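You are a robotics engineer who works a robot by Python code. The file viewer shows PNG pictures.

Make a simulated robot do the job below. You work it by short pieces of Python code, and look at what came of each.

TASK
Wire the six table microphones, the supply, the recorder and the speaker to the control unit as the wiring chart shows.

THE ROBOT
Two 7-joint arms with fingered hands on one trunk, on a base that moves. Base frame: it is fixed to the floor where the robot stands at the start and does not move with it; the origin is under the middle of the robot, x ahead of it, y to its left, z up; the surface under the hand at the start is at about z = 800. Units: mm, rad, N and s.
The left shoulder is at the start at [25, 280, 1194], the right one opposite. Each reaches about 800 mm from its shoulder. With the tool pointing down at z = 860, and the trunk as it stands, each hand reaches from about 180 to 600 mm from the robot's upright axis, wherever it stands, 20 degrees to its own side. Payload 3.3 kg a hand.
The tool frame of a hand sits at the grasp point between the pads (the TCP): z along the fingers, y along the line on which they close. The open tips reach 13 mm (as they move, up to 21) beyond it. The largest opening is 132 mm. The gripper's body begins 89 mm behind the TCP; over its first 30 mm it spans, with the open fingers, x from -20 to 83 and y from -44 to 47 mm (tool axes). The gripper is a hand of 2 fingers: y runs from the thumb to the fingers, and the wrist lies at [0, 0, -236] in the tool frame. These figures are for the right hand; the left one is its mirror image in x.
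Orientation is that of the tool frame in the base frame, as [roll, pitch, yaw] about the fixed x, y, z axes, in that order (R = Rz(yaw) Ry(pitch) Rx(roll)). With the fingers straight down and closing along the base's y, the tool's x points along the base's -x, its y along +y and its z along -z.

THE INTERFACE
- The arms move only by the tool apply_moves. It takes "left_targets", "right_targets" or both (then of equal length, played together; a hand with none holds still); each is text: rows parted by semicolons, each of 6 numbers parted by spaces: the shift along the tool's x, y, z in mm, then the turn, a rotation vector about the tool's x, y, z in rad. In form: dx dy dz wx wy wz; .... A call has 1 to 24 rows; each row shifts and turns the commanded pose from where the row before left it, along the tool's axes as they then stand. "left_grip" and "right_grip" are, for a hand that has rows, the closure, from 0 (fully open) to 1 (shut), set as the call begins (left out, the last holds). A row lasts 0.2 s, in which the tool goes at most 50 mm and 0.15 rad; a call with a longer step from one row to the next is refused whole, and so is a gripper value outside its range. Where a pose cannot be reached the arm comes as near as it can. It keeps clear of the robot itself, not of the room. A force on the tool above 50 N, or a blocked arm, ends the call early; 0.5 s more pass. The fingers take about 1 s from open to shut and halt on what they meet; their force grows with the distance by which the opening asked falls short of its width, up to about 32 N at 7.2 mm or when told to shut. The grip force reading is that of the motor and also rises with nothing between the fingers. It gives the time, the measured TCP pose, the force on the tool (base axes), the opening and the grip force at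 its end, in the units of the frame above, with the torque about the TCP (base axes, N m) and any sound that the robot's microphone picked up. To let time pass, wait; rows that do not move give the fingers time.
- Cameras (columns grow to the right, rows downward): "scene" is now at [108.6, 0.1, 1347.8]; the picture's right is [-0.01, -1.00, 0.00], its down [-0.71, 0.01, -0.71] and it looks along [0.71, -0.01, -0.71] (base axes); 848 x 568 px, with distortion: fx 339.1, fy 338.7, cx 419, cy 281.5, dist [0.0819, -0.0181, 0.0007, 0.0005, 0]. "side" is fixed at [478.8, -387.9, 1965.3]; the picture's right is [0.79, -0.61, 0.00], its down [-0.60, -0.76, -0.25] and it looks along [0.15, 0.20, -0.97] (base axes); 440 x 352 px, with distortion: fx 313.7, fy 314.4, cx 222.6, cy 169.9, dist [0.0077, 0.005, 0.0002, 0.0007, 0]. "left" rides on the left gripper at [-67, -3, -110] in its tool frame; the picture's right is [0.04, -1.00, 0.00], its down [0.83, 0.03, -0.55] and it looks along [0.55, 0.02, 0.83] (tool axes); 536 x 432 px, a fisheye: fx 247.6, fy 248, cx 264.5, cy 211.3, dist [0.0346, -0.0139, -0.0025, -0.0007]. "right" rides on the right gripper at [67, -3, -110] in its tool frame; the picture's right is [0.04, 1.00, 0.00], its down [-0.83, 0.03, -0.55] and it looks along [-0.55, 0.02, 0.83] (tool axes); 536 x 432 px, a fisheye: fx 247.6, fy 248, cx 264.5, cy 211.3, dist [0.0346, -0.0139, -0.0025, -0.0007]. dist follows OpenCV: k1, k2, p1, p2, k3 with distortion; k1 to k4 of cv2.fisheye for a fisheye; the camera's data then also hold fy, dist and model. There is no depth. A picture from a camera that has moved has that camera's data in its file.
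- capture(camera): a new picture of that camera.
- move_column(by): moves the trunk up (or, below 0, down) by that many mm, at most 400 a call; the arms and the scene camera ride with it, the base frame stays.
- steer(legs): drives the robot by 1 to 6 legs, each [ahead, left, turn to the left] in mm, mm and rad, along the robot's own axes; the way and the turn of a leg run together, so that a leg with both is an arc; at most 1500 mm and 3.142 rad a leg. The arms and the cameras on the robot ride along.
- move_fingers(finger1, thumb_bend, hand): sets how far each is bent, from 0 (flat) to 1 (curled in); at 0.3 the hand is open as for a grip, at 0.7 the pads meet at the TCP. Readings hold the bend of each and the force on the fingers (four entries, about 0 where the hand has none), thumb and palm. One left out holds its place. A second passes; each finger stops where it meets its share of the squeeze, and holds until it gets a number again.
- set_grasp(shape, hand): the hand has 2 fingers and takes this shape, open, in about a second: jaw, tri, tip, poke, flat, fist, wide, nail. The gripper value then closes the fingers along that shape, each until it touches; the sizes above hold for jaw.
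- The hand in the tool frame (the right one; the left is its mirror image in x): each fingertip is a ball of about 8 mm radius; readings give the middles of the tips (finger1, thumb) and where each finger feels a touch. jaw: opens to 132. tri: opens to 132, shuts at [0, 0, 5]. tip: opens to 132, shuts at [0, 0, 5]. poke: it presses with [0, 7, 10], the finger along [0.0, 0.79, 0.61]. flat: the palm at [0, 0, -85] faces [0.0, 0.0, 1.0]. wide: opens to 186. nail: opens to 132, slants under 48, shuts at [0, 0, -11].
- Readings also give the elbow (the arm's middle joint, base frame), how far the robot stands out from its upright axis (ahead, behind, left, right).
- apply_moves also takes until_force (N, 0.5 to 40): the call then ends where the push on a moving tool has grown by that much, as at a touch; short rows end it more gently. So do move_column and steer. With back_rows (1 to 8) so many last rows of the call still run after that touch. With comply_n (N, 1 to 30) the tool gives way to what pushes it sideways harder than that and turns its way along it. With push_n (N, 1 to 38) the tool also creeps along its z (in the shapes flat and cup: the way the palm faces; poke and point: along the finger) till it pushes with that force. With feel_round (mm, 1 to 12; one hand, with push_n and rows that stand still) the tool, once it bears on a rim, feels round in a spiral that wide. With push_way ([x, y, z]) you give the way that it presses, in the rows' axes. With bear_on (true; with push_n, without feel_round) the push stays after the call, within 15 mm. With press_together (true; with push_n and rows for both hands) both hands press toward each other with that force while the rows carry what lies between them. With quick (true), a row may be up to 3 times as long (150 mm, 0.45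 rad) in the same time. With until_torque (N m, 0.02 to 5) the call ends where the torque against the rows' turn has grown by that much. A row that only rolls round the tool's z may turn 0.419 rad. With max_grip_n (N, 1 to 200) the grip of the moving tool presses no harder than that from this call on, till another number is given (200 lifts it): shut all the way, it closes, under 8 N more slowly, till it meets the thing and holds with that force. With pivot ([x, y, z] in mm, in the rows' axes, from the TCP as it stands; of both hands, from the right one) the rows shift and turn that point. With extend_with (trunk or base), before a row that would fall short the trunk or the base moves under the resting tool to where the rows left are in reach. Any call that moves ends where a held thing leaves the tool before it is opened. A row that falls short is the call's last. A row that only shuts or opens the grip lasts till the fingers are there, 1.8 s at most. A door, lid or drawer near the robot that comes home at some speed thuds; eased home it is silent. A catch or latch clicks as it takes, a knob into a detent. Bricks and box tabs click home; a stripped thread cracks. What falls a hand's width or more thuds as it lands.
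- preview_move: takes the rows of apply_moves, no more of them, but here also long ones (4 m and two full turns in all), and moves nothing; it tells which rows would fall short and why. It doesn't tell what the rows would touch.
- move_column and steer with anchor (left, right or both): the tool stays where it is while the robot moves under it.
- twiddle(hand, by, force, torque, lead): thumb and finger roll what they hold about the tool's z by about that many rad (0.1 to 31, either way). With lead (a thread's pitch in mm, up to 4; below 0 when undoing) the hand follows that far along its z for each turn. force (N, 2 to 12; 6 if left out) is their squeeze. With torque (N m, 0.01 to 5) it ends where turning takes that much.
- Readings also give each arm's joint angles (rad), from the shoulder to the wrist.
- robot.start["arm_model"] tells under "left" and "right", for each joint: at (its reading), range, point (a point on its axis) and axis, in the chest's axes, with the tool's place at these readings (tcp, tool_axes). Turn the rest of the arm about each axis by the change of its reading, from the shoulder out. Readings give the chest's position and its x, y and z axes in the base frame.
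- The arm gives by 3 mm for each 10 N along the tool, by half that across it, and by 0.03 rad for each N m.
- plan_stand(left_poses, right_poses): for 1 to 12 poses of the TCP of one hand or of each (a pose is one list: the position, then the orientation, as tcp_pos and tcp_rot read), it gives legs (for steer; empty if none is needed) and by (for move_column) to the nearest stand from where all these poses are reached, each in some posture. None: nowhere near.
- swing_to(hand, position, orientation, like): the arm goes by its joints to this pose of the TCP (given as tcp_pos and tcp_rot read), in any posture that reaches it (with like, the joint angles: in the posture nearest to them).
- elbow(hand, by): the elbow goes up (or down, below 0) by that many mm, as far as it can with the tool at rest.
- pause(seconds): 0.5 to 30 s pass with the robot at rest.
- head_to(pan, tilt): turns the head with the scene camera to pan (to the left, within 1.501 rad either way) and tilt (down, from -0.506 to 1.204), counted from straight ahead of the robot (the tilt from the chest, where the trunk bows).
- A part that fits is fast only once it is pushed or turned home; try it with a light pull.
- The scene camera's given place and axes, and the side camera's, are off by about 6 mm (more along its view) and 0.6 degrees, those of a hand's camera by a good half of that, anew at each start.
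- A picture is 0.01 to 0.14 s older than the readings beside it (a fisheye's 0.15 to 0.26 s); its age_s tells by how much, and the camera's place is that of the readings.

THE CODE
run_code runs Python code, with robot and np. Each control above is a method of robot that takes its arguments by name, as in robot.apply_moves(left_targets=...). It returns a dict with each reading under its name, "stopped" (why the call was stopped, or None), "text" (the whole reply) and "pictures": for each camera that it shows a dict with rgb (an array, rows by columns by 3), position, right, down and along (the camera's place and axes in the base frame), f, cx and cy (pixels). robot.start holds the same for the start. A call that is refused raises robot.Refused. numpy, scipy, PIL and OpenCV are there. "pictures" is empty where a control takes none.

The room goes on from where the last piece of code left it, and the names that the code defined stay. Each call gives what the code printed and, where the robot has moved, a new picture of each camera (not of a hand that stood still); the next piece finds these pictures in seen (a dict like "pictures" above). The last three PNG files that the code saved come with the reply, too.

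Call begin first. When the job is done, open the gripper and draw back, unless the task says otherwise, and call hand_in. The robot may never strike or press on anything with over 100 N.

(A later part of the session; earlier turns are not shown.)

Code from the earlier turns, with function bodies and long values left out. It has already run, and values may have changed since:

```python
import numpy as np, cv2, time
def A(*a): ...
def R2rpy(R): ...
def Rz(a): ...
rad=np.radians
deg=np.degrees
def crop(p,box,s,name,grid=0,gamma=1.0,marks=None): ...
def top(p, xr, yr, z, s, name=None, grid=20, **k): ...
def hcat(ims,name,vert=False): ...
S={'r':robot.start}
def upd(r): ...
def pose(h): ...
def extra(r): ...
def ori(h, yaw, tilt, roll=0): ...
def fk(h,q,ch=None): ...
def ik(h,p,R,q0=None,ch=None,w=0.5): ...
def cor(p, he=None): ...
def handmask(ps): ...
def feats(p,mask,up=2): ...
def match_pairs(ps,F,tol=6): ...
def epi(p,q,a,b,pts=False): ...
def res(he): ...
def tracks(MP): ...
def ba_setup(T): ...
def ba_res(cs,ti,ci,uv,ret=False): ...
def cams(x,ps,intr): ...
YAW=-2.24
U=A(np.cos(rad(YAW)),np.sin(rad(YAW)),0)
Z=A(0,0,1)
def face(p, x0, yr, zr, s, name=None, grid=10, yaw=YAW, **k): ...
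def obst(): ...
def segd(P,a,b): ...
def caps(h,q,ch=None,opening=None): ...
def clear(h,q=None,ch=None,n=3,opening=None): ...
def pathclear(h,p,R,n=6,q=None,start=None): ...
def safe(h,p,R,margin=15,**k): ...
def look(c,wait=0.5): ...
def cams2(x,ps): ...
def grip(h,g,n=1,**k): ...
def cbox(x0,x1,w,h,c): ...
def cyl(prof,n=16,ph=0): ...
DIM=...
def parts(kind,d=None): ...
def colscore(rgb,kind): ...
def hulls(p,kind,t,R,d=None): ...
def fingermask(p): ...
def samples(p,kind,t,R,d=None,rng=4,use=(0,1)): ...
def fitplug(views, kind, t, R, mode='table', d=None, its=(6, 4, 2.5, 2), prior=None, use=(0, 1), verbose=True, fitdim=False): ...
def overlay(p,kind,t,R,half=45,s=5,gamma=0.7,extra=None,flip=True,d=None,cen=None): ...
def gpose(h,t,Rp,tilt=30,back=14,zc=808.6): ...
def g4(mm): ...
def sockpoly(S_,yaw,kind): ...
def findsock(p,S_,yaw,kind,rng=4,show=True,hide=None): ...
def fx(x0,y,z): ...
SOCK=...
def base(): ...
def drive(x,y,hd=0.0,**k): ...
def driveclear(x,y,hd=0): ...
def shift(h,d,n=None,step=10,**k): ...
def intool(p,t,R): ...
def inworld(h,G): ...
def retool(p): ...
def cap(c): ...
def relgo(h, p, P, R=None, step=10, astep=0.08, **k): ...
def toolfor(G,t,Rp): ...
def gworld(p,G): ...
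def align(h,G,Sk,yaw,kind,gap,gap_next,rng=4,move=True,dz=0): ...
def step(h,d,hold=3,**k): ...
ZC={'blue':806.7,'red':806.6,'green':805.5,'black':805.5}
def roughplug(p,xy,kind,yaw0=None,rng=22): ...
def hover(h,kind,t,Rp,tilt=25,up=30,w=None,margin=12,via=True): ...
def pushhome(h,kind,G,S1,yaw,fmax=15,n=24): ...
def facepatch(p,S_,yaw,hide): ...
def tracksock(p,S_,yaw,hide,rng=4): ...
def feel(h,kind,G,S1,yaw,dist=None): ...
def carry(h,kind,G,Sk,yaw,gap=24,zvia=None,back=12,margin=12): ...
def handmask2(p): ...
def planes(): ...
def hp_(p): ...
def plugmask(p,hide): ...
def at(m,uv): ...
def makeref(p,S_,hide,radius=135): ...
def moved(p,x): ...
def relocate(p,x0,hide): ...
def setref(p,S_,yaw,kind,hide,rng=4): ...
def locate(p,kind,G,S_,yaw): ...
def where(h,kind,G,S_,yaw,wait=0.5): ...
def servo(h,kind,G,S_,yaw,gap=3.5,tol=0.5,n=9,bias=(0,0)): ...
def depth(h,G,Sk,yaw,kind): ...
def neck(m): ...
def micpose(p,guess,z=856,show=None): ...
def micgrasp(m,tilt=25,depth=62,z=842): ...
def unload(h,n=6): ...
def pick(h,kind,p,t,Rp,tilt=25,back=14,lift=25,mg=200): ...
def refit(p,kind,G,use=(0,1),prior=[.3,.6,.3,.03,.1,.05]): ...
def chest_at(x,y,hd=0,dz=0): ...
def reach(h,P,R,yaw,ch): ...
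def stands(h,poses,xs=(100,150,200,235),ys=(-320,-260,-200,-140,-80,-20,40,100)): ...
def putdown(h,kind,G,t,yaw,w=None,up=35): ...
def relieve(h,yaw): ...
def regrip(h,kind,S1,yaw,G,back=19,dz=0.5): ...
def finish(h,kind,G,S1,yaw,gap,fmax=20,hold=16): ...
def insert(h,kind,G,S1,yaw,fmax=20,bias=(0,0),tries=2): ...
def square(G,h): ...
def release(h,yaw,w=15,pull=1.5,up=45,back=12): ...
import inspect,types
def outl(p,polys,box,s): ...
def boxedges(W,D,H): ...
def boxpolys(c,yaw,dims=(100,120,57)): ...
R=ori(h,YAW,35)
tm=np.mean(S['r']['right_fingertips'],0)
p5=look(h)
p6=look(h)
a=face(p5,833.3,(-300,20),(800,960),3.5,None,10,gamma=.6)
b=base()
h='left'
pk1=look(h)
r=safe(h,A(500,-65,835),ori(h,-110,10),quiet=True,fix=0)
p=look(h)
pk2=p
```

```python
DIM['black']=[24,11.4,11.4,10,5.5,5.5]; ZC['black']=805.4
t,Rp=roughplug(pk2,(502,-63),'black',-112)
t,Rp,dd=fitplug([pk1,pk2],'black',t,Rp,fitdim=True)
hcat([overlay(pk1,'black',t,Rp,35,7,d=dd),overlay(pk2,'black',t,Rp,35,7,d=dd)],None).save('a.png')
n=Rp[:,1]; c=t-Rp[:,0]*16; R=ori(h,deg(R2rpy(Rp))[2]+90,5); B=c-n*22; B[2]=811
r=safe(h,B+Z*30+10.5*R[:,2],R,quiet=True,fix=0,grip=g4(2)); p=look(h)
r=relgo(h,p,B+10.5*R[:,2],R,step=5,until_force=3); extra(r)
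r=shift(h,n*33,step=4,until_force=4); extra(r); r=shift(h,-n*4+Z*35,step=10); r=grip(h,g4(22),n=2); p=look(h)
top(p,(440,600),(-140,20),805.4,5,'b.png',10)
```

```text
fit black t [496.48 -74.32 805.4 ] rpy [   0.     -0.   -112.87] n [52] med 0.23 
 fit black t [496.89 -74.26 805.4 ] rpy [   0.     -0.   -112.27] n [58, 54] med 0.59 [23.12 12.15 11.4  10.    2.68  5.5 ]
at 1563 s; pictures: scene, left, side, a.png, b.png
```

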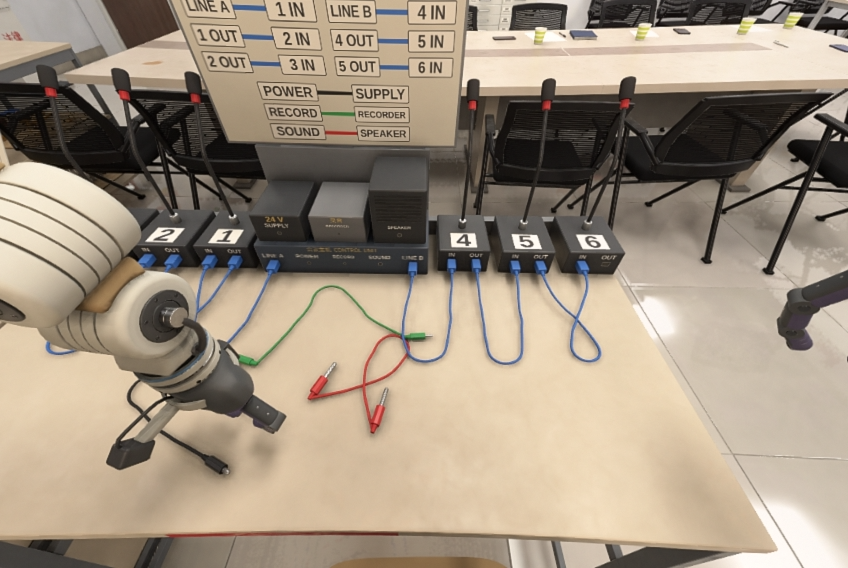

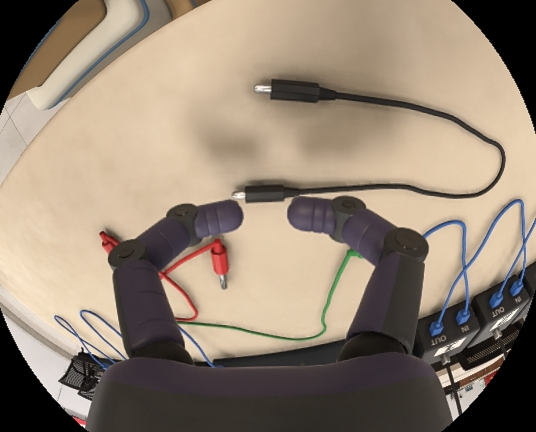

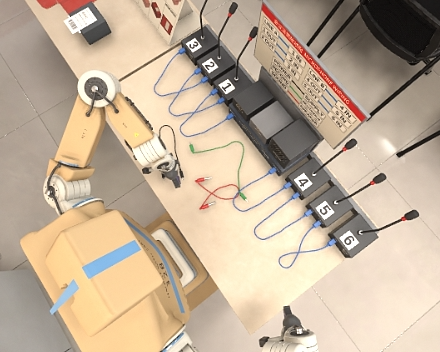

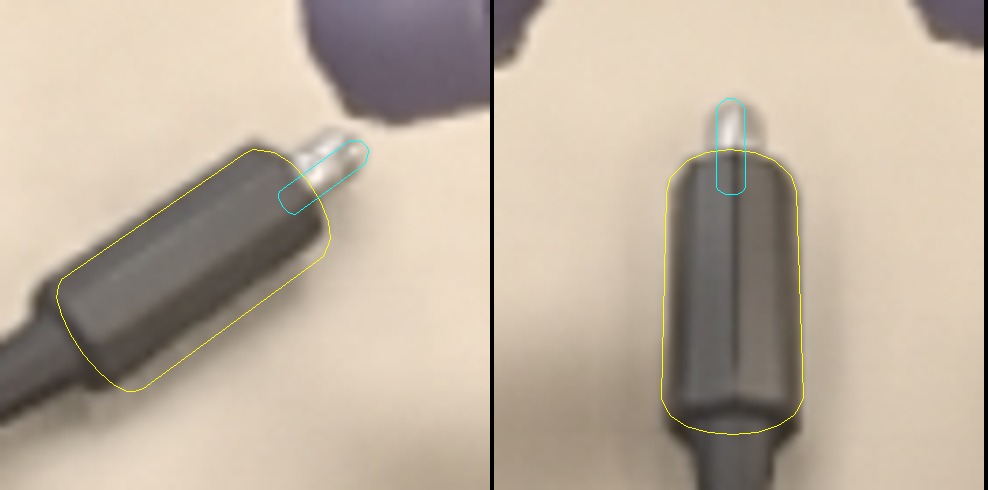

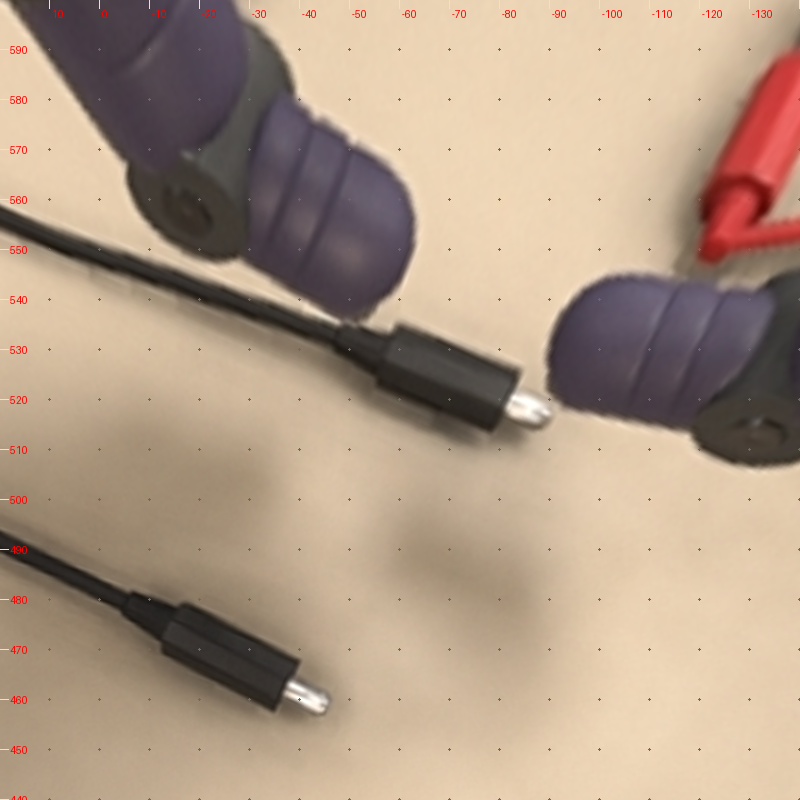

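```python
t,Rp=roughplug(p,(468,-26),'black',-118)
t,Rp,dd=fitplug([p],'black',t,Rp,fitdim=True); a=overlay(p,'black',t,Rp,35,7,d=dd)
open('lib17.py','w').write('''
TZ=-10.5
def npose(h,t,Rp,tilt,back,zc):
    R=ori(h,deg(np.arctan2(Rp[1,0],Rp[0,0])),tilt); B=t-Rp[:,0]*back; B=A(B[0],B[1],zc)
    return B-TZ*R[:,2],R
def ndown(h,kind,t,Rp,tilt=15,back=13,w=10,up=30):
    P,R=npose(h,t,Rp,tilt,back,809)
    r=safe(h,P+Z*up,R,quiet=True,fix=0,grip=g4(DIM[kind][1]+w)); extra(r)
    p=look(h); t,Rp=fitplug([p],kind,t,Rp); P,R=npose(h,t,Rp,tilt,back,809)
    r=relgo(h,p,P+Z*9,R,step=8,until_force=4); extra(r)
    if r['stopped']: raise RuntimeError('stopped on the way down')
    p=look(h); t,Rp=fitplug([p],kind,t,Rp,its=(4,2.5,2),verbose=False); P,R=npose(h,t,Rp,tilt,back,804)
    r=relgo(h,p,P,R,step=2,until_force=3); p=look(h); t,Rp=fitplug([p],kind,t,Rp,its=(4,2.5,2),verbose=False)
    e=Rp.T@(p['tcp']+TZ*p['R'][:,2]-t); print(' tips in plug',e,bool(r['stopped']),S['r'][h+'_finger forces'],S['r'].get(h+'_touch'),S['r'][h+'_joint angles'])
    return p,t,Rp,e
def nshut(h,kind,t,Rp,lift=16,f=12):
    r=grip(h,1.0,n=6,push_n=3,max_grip_n=5); print(' shut',r[h+'_opening'],r[h+'_gripper_force'],r[h+'_fingertips'],r.get(h+'_touch'))
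    p=look(h); t,Rp=fitplug([p],kind,t,Rp,prior=[30,30,0.7,.0001,.0001,.5],its=(4,2.5,2)); G=intool(p,t,Rp); i1=overlay(p,kind,t,Rp,45,4)
    r=shift(h,Z*lift,step=8); extra(r)
    if r['stopped']: raise RuntimeError('lost it')
    r=grip(h,1.0,n=3,max_grip_n=f); p=look(h); G2=refit(p,kind,G)
    print(' G',G[0],deg(R2rpy(G[1])),'->',G2[0],deg(R2rpy(G2[1])),r[h+'_opening'],r[h+'_gripper_force'],r.get(h+'_touch'))
    return G2,hcat([i1,overlay(p,kind,*gworld(p,G2),45,4)],None)
''')
exec(open('lib17.py').read())
DIM['black']=[24,11.8,11.8,10,5.5,5.5]; ZC['black']=805.6
t,Rp=roughplug(p,(524,-69),'black',-110)
p,t,Rp,e=ndown(h,'black',t,Rp); hcat([a,overlay(p,'black',t,Rp,55,4.5)],None).save('a.png')
```

```text
fit black t [464.44 -33.89 805.4 ] rpy [  -0.    -0.  -117.3] n [72] med 0.29 
 fit black t [464.66 -33.33 805.4 ] rpy [  -0.     -0.   -117.45] n [64] med 0.07 [23.9  11.72 11.4   9.36  3.31  5.5 ]
 fit black t [519.43 -81.24 805.6 ] rpy [   0.      0.   -110.52] n [52] med 0.15 
 fit black t [518.87 -81.2  805.6 ] rpy [   0.     -0.   -111.64] n [47] med 0.11 
 tips in plug [-11.18   0.16   2.39] True [0.2, 0.0, 0.0, 0.0, 0.6, 0.0] [None, [-4.9, -14.2, -3.2]] [1.976, 0.67, -2.18, 2.098, -0.88, 0.192, -0.552]
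at 1571 s; pictures: scene, left, side, a.png
```

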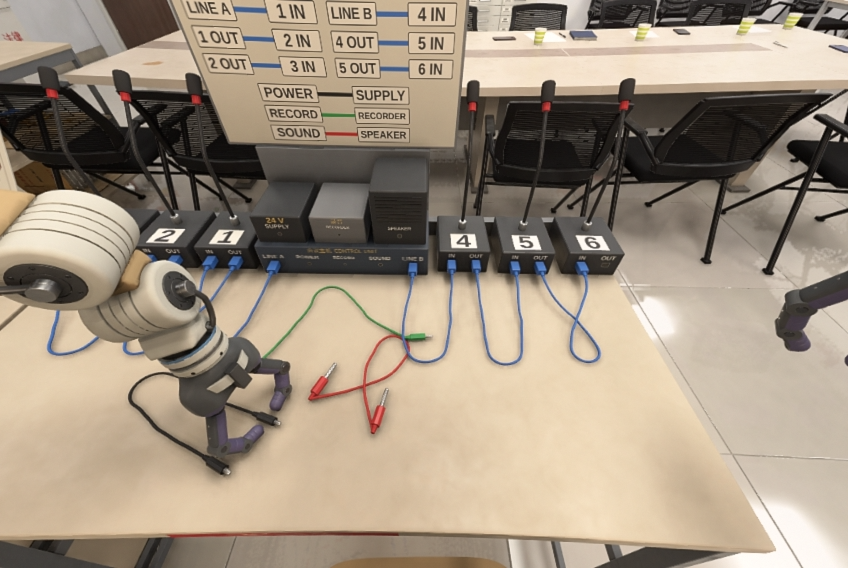

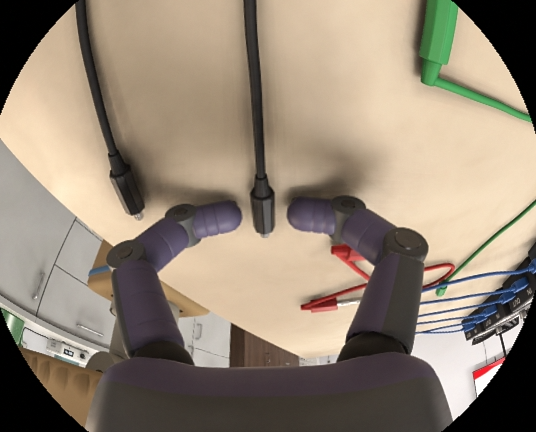

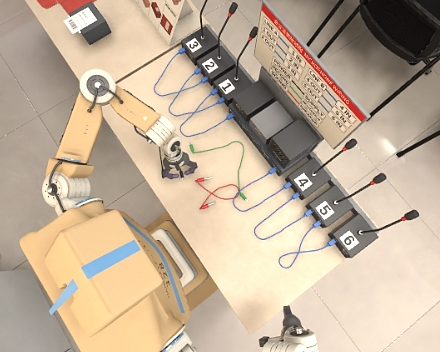

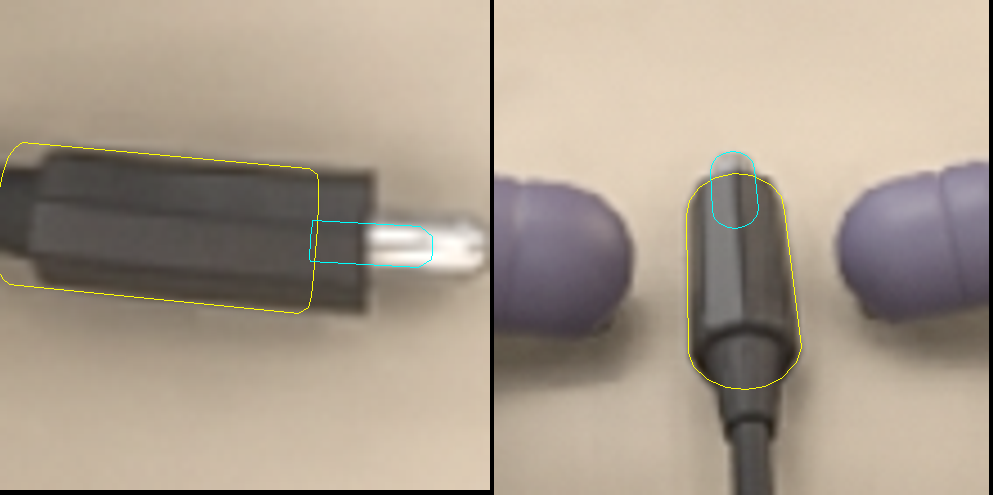

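```python
DIM['black']=[25,11.8,11.8,9.5,5.5,5.5]
G,im=nshut(h,'black',t,Rp,f=10); im.save('a.png')
```

```text
shut 9.0 5.3 [[0.3, 10.7, -13.0], [-0.3, -12.9, -12.4]] [[-0.9, 5.2, -10.1], [-1.3, -7.7, -8.8]]
 fit black t [522.11 -81.28 805.68] rpy [   0.     -0.   -110.83] n [10] med 0.13 
 G [10.78 -1.3  -6.16] [-179.58  -14.74   -0.81] -> [10.5  -1.31 -5.89] [-179.61  -14.74   -0.57] 8.1 4.7 [[0.2, 4.3, -9.8], [-1.8, -7.2, -9.7]]
at 1575 s; pictures: scene, left, side, a.png
```

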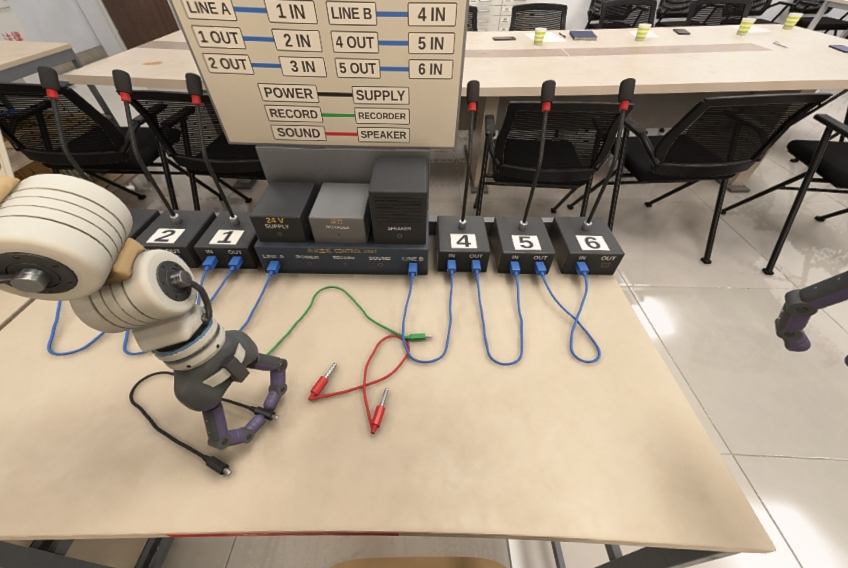

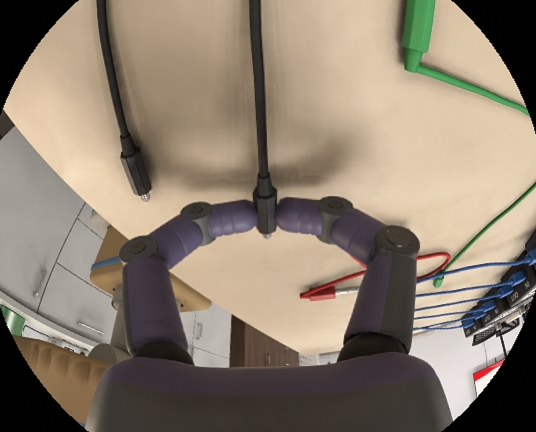

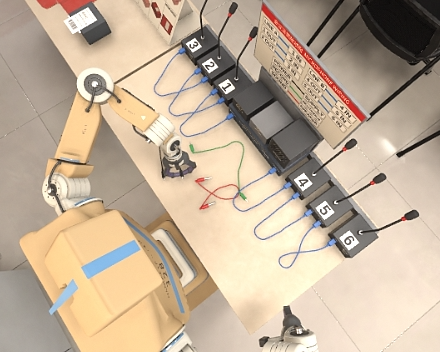

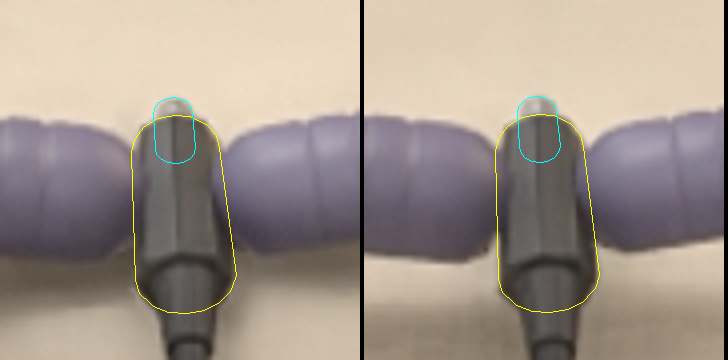

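```python
P,R=toolfor(G,A(560,-85,870),Rz(rad(-60))); r=safe(h,P,R,step=10,astep=0.07,quiet=True,fix=0); extra(r)
P,R=toolfor(G,A(660,-80,875),Rz(rad(YAW))); r=safe(h,P,R,step=10,astep=0.07,quiet=True,fix=0); extra(r); print(r['left_opening'],r['left_gripper_force'])
r=drive(232,-275)
p=look(h); G=refit(p,'black',G); print(G[0],deg(R2rpy(G[1]))); overlay(p,'black',*gworld(p,G),45,5).save('a.png')
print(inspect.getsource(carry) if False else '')
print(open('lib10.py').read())
```

```text
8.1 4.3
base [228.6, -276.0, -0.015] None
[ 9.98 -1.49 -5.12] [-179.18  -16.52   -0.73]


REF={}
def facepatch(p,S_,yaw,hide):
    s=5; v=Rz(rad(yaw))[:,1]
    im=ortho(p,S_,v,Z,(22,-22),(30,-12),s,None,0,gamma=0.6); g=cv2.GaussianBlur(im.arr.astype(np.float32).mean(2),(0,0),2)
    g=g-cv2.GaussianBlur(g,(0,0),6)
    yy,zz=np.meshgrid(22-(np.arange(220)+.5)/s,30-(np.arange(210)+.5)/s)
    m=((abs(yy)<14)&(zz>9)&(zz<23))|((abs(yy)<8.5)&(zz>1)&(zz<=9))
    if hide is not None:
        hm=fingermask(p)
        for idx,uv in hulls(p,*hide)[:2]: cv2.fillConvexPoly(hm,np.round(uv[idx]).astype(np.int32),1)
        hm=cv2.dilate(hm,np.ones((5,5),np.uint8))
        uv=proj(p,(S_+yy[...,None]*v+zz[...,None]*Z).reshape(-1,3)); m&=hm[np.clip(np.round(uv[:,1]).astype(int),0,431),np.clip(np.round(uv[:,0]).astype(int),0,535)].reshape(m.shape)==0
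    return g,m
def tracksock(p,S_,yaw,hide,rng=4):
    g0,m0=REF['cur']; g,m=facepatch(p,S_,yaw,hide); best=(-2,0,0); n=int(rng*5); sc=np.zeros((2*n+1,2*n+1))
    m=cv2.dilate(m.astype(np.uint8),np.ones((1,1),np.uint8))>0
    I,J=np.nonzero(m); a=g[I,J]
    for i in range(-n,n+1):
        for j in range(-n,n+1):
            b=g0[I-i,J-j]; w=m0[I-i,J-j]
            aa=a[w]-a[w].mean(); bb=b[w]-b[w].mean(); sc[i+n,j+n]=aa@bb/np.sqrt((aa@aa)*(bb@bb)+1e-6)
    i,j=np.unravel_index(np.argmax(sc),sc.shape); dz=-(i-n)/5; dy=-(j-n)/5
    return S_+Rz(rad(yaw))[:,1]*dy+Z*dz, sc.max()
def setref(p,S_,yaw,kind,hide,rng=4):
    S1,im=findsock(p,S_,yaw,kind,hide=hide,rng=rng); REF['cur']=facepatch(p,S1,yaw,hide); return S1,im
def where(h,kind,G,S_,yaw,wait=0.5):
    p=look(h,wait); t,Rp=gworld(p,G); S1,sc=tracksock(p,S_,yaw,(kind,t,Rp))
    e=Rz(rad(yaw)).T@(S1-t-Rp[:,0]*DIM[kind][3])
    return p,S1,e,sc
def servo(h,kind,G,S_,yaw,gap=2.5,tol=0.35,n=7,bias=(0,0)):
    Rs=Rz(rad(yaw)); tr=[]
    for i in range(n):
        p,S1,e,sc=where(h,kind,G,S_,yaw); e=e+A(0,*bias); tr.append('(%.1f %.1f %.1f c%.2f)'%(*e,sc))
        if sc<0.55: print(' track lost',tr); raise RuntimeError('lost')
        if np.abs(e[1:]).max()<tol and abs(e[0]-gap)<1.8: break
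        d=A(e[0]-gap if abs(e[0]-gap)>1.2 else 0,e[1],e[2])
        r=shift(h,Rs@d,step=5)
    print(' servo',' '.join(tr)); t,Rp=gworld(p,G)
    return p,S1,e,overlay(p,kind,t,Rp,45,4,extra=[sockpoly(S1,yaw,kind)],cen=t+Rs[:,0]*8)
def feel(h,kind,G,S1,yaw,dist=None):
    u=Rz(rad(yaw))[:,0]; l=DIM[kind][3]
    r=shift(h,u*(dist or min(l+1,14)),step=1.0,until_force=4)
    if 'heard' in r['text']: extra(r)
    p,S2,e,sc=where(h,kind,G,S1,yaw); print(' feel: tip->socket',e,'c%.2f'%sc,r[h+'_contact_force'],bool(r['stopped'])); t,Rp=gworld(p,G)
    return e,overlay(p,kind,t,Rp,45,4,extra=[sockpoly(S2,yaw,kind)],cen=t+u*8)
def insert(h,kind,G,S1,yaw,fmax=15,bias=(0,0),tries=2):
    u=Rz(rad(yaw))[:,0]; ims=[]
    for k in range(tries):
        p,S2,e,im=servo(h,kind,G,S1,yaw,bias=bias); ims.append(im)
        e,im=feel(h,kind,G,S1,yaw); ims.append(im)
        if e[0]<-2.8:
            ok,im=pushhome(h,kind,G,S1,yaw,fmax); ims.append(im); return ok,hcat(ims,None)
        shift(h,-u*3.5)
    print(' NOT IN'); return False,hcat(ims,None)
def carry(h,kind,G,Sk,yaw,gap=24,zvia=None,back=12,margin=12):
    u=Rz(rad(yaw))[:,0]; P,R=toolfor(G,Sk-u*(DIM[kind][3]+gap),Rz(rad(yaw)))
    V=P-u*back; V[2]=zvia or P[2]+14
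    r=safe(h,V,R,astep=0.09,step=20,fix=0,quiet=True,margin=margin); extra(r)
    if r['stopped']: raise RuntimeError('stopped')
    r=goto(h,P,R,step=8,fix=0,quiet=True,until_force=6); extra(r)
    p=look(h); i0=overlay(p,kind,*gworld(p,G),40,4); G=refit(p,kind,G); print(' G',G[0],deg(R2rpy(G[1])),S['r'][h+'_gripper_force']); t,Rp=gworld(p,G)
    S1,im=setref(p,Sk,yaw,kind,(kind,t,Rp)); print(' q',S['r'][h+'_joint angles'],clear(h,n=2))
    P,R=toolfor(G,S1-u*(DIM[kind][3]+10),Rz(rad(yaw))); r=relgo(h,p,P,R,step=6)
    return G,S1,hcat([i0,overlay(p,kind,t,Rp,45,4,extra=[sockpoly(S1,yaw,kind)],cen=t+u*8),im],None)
at 1585 s; pictures: scene, right, left, side, a.png
```

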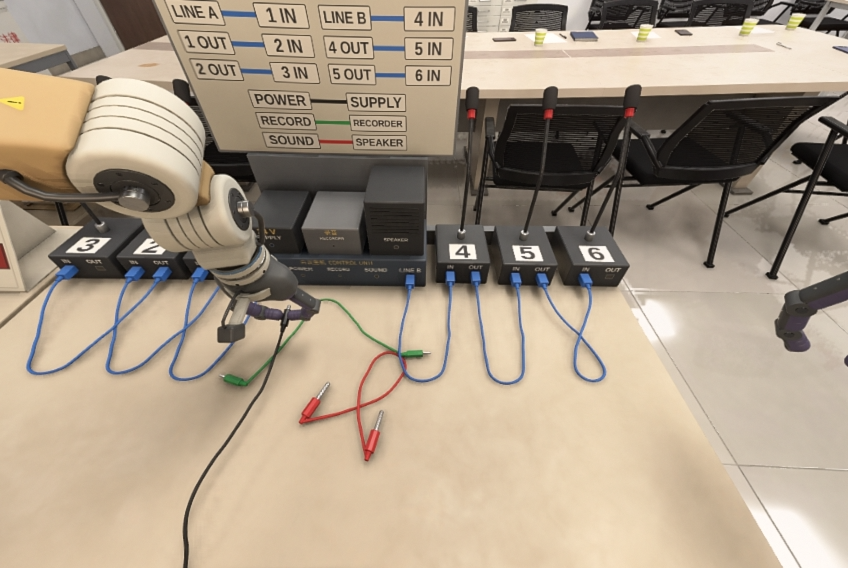

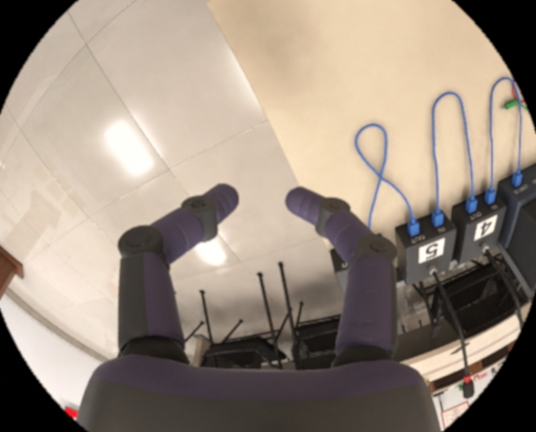

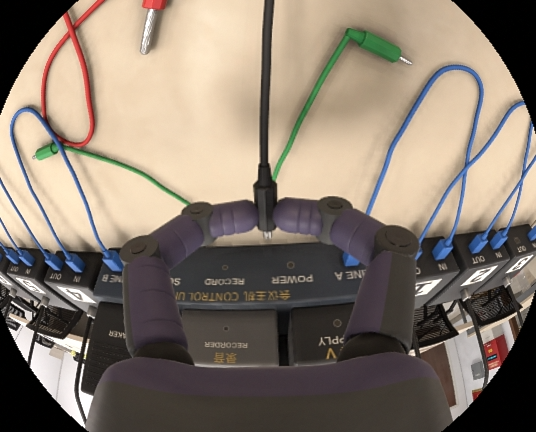

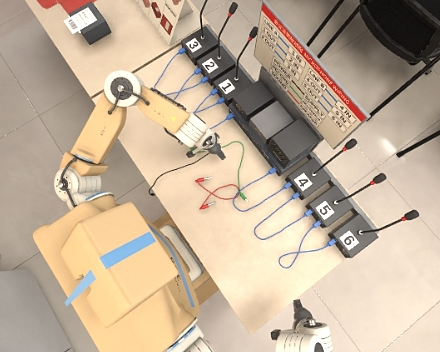

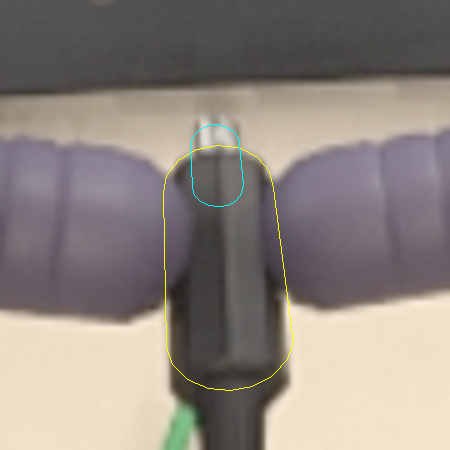

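```python
r=upd(robot.head_to(pan=0.5,tilt=1.2)); s=cap('scene'); sd=cap('side')
hcat([crop(s,(250,150,600,568),2,None),crop(sd,(120,130,230,230),7,None)],None).save('a.png')
```

```text
at 1590 s; pictures: scene, side, a.png
```

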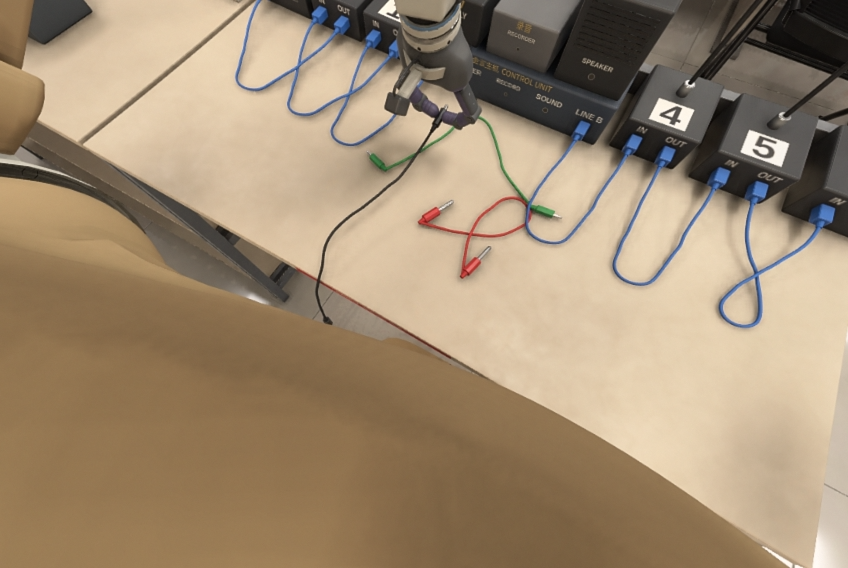

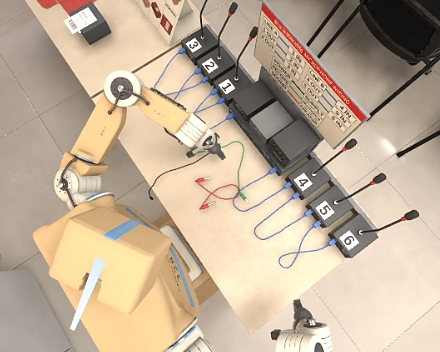

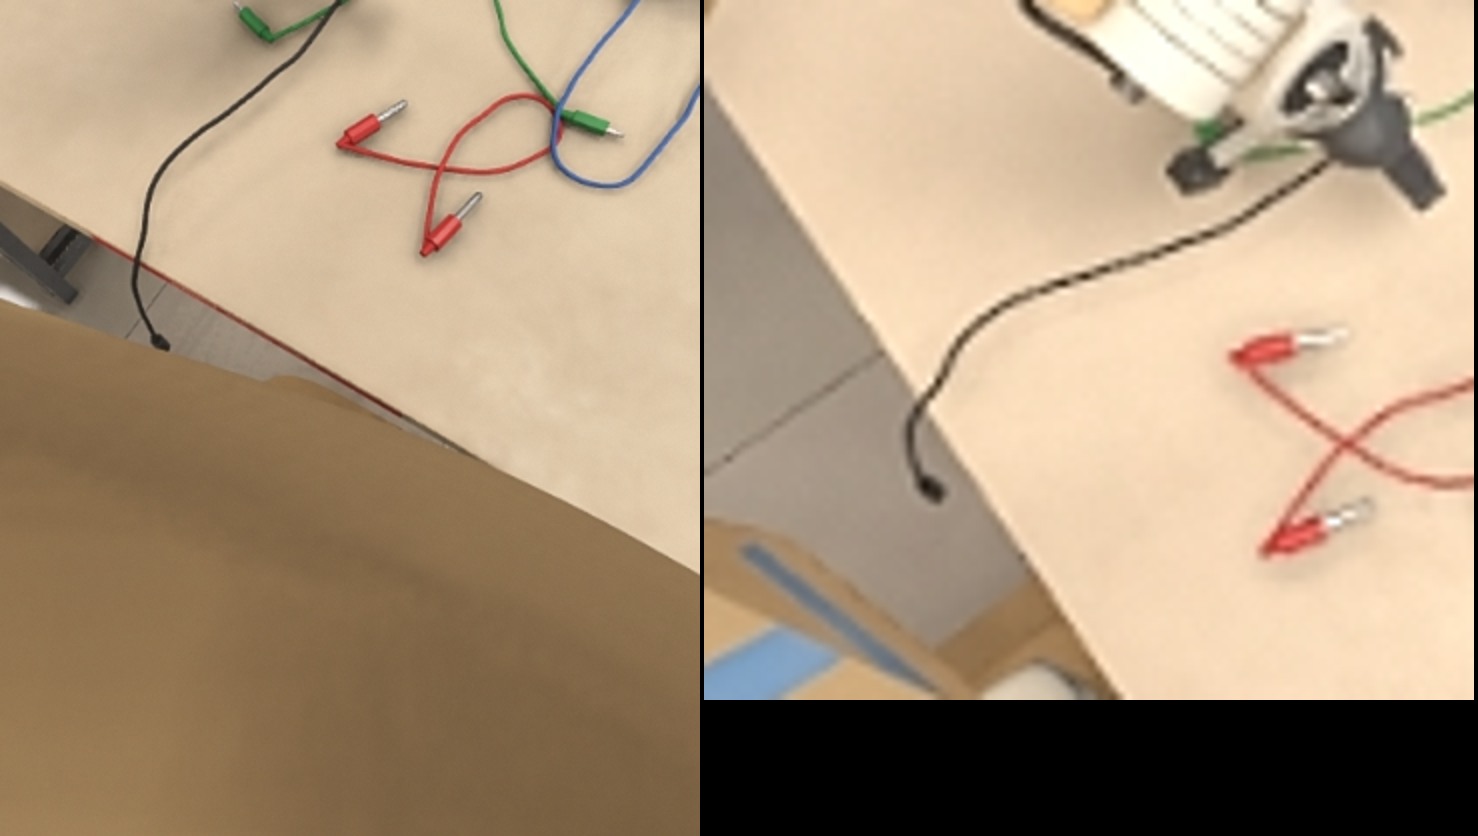

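```python
P0,R0=pose(h)
r=safe(h,A(770,-120,900),ori(h,-15,15),step=6,quiet=True,fix=0); extra(r); print(r['left_opening'],r['left_gripper_force'],r['left_contact_force'])
s=cap('scene'); a=crop(s,(250,50,600,400),2,None)
r=safe(h,A(775,-150,990),ori(h,-20,15),step=5,quiet=True,fix=0); extra(r); print(r['left_opening'],r['left_gripper_force'],r['left_contact_force'])
s=cap('scene'); b=crop(s,(250,50,600,400),2,None); hcat([a,b],None).save('a.png')
```

```text
8.1 4.7 [-0.2, 0.7, -0.7]
8.1 4.3 [-0.2, 0.7, 0.2]
at 1601 s; pictures: scene, left, side, a.png
```

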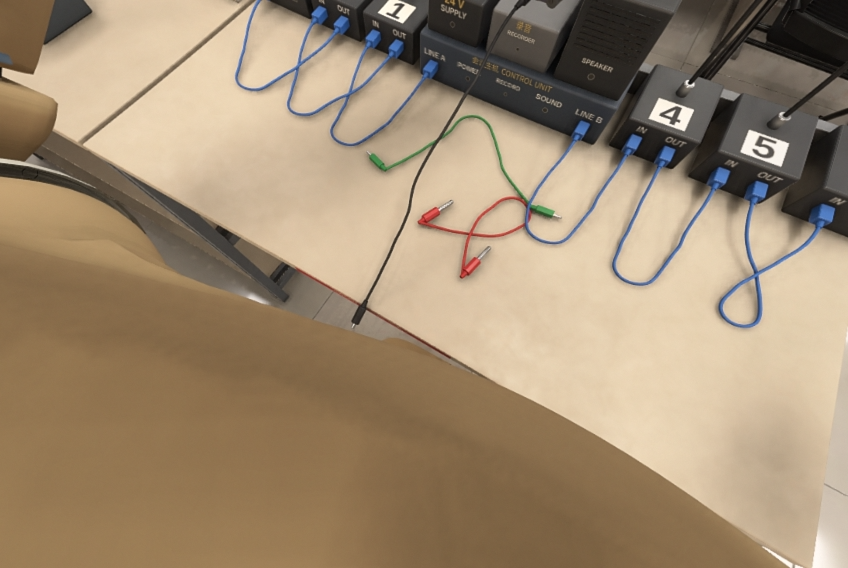

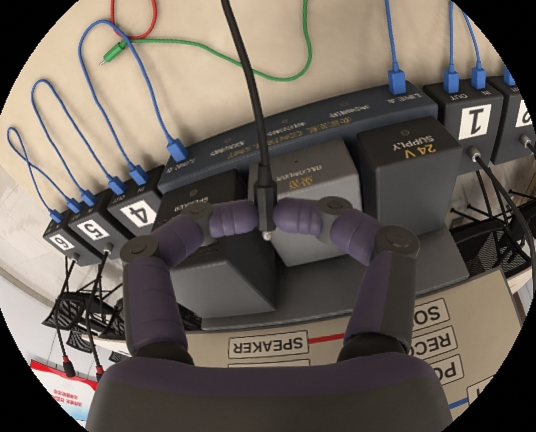

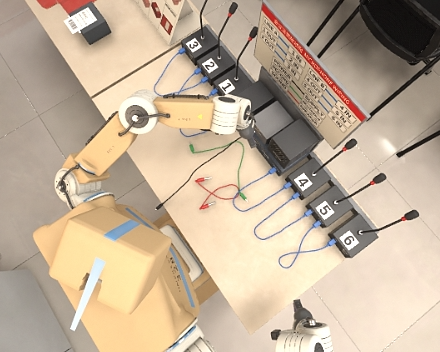

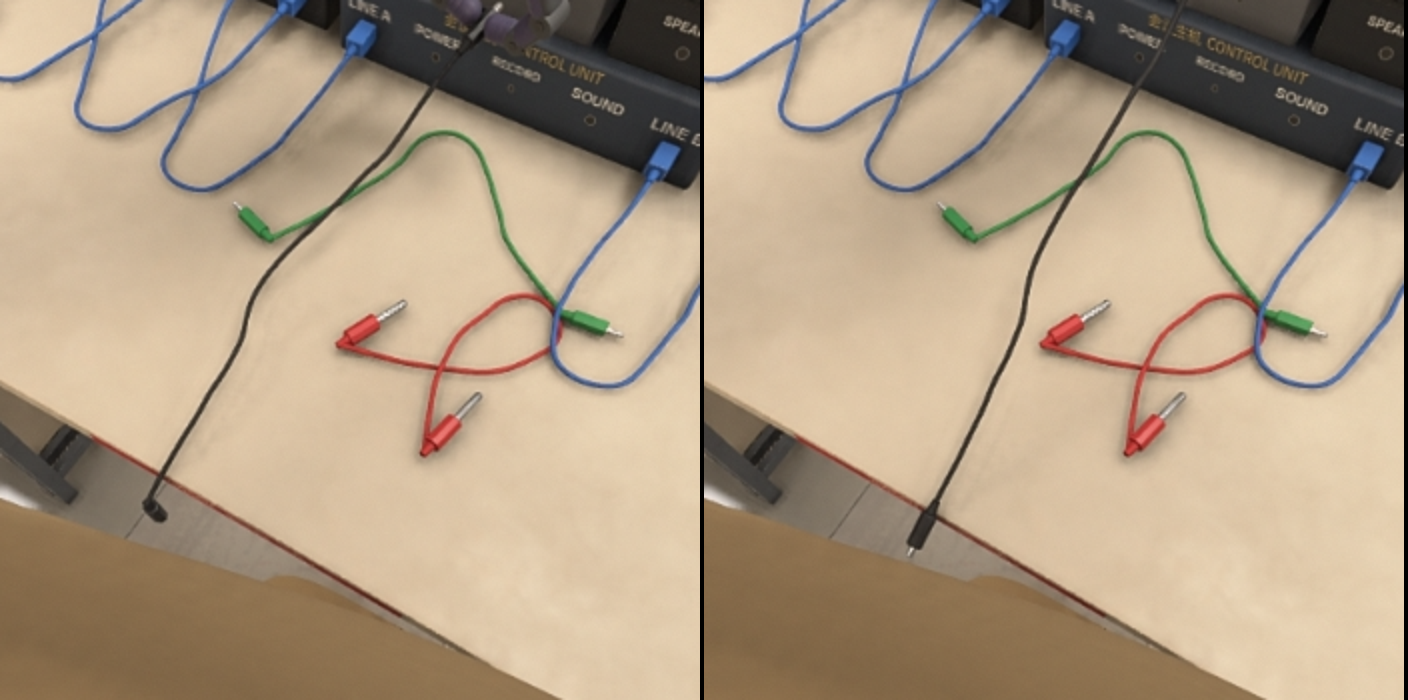

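```python
ims=[]
for i in range(3):
    r=upd(robot.move_column(by=45,until_force=3)); extra(r); print(r['left_tcp_pos'],r['left_opening'],r['left_gripper_force'],r['left_contact_force'])
    s=cap('scene'); ims.append(crop(s,(280,80,560,400),2,None))
    if r['stopped']: break
hcat(ims,None).save('a.png')
```

```text
[774.1, -149.8, 1033.3] 8.1 4.3 [0.1, -0.2, -1.2]
[774.9, -148.5, 1078.3] 6.4 4.5 [0.9, 0.1, -0.4]
[774.6, -149.7, 1124.6] 6.4 4.6 [-0.7, -0.8, -0.3]
at 1612 s; pictures: scene, right, left, side, a.png
```

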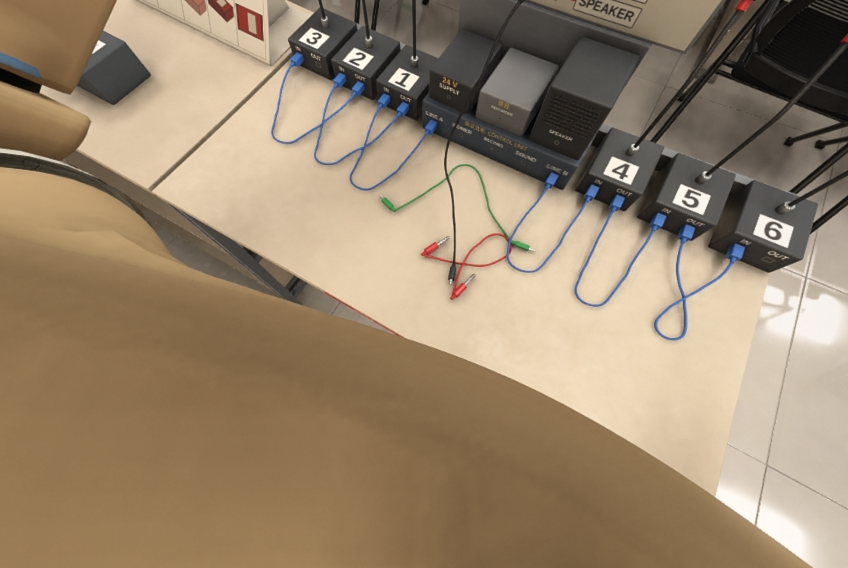

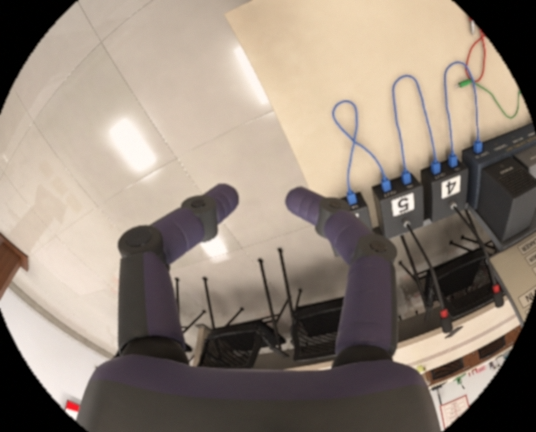

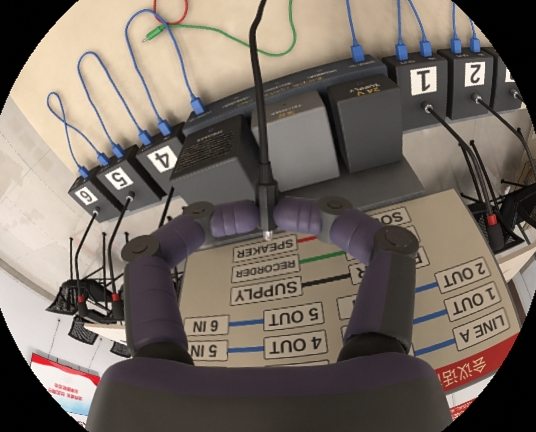

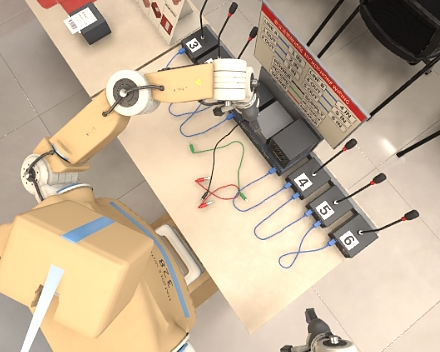

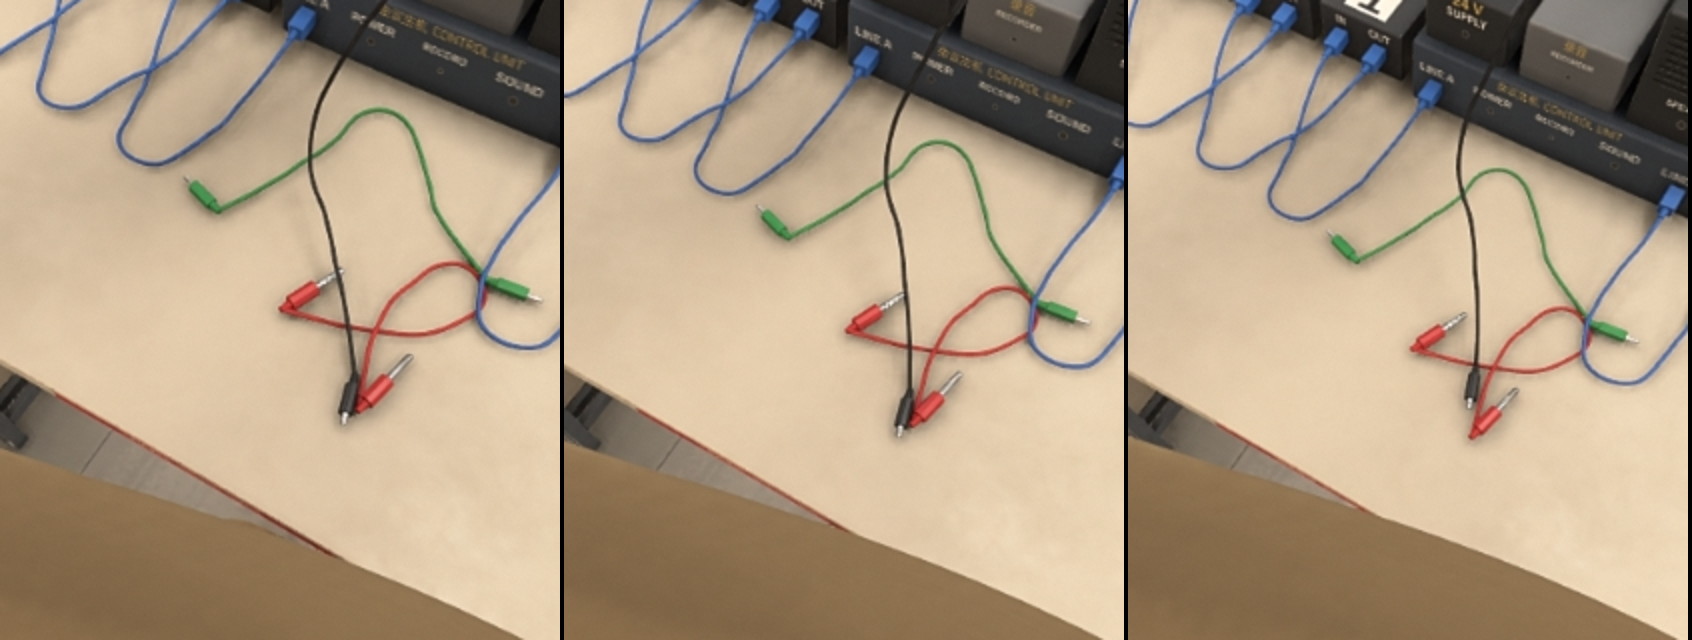

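```python
r=safe(h,A(700,20,1110),ori(h,10,15),step=7,astep=0.05,quiet=True,fix=0); extra(r); print(r['left_opening'],r['left_gripper_force'])
r=safe(h,A(610,150,1060),ori(h,35,15),step=7,astep=0.05,quiet=True,fix=0); extra(r); print(r['left_opening'],r['left_gripper_force'])
s=cap('scene'); a=crop(s,(100,0,600,400),1.6,None)
r=upd(robot.move_column(by=-135,until_force=3)); extra(r); print(r['left_tcp_pos'],r['left_opening'],r['chest position'])
r=safe(h,A(545,215,850),ori(h,40,15),step=7,astep=0.05,quiet=True,fix=0); extra(r); print(r['left_opening'],r['left_gripper_force'])
s=cap('scene'); b=crop(s,(100,0,600,400),1.6,None); hcat([a,b],None).save('a.png')
```

```text
6.4 4.4
6.4 4.5
[610.5, 151.1, 923.2] 6.4 [244.1, -277.9, 1116.7]
6.4 3.9
at 1638 s; pictures: scene, right, left, side, a.png
```

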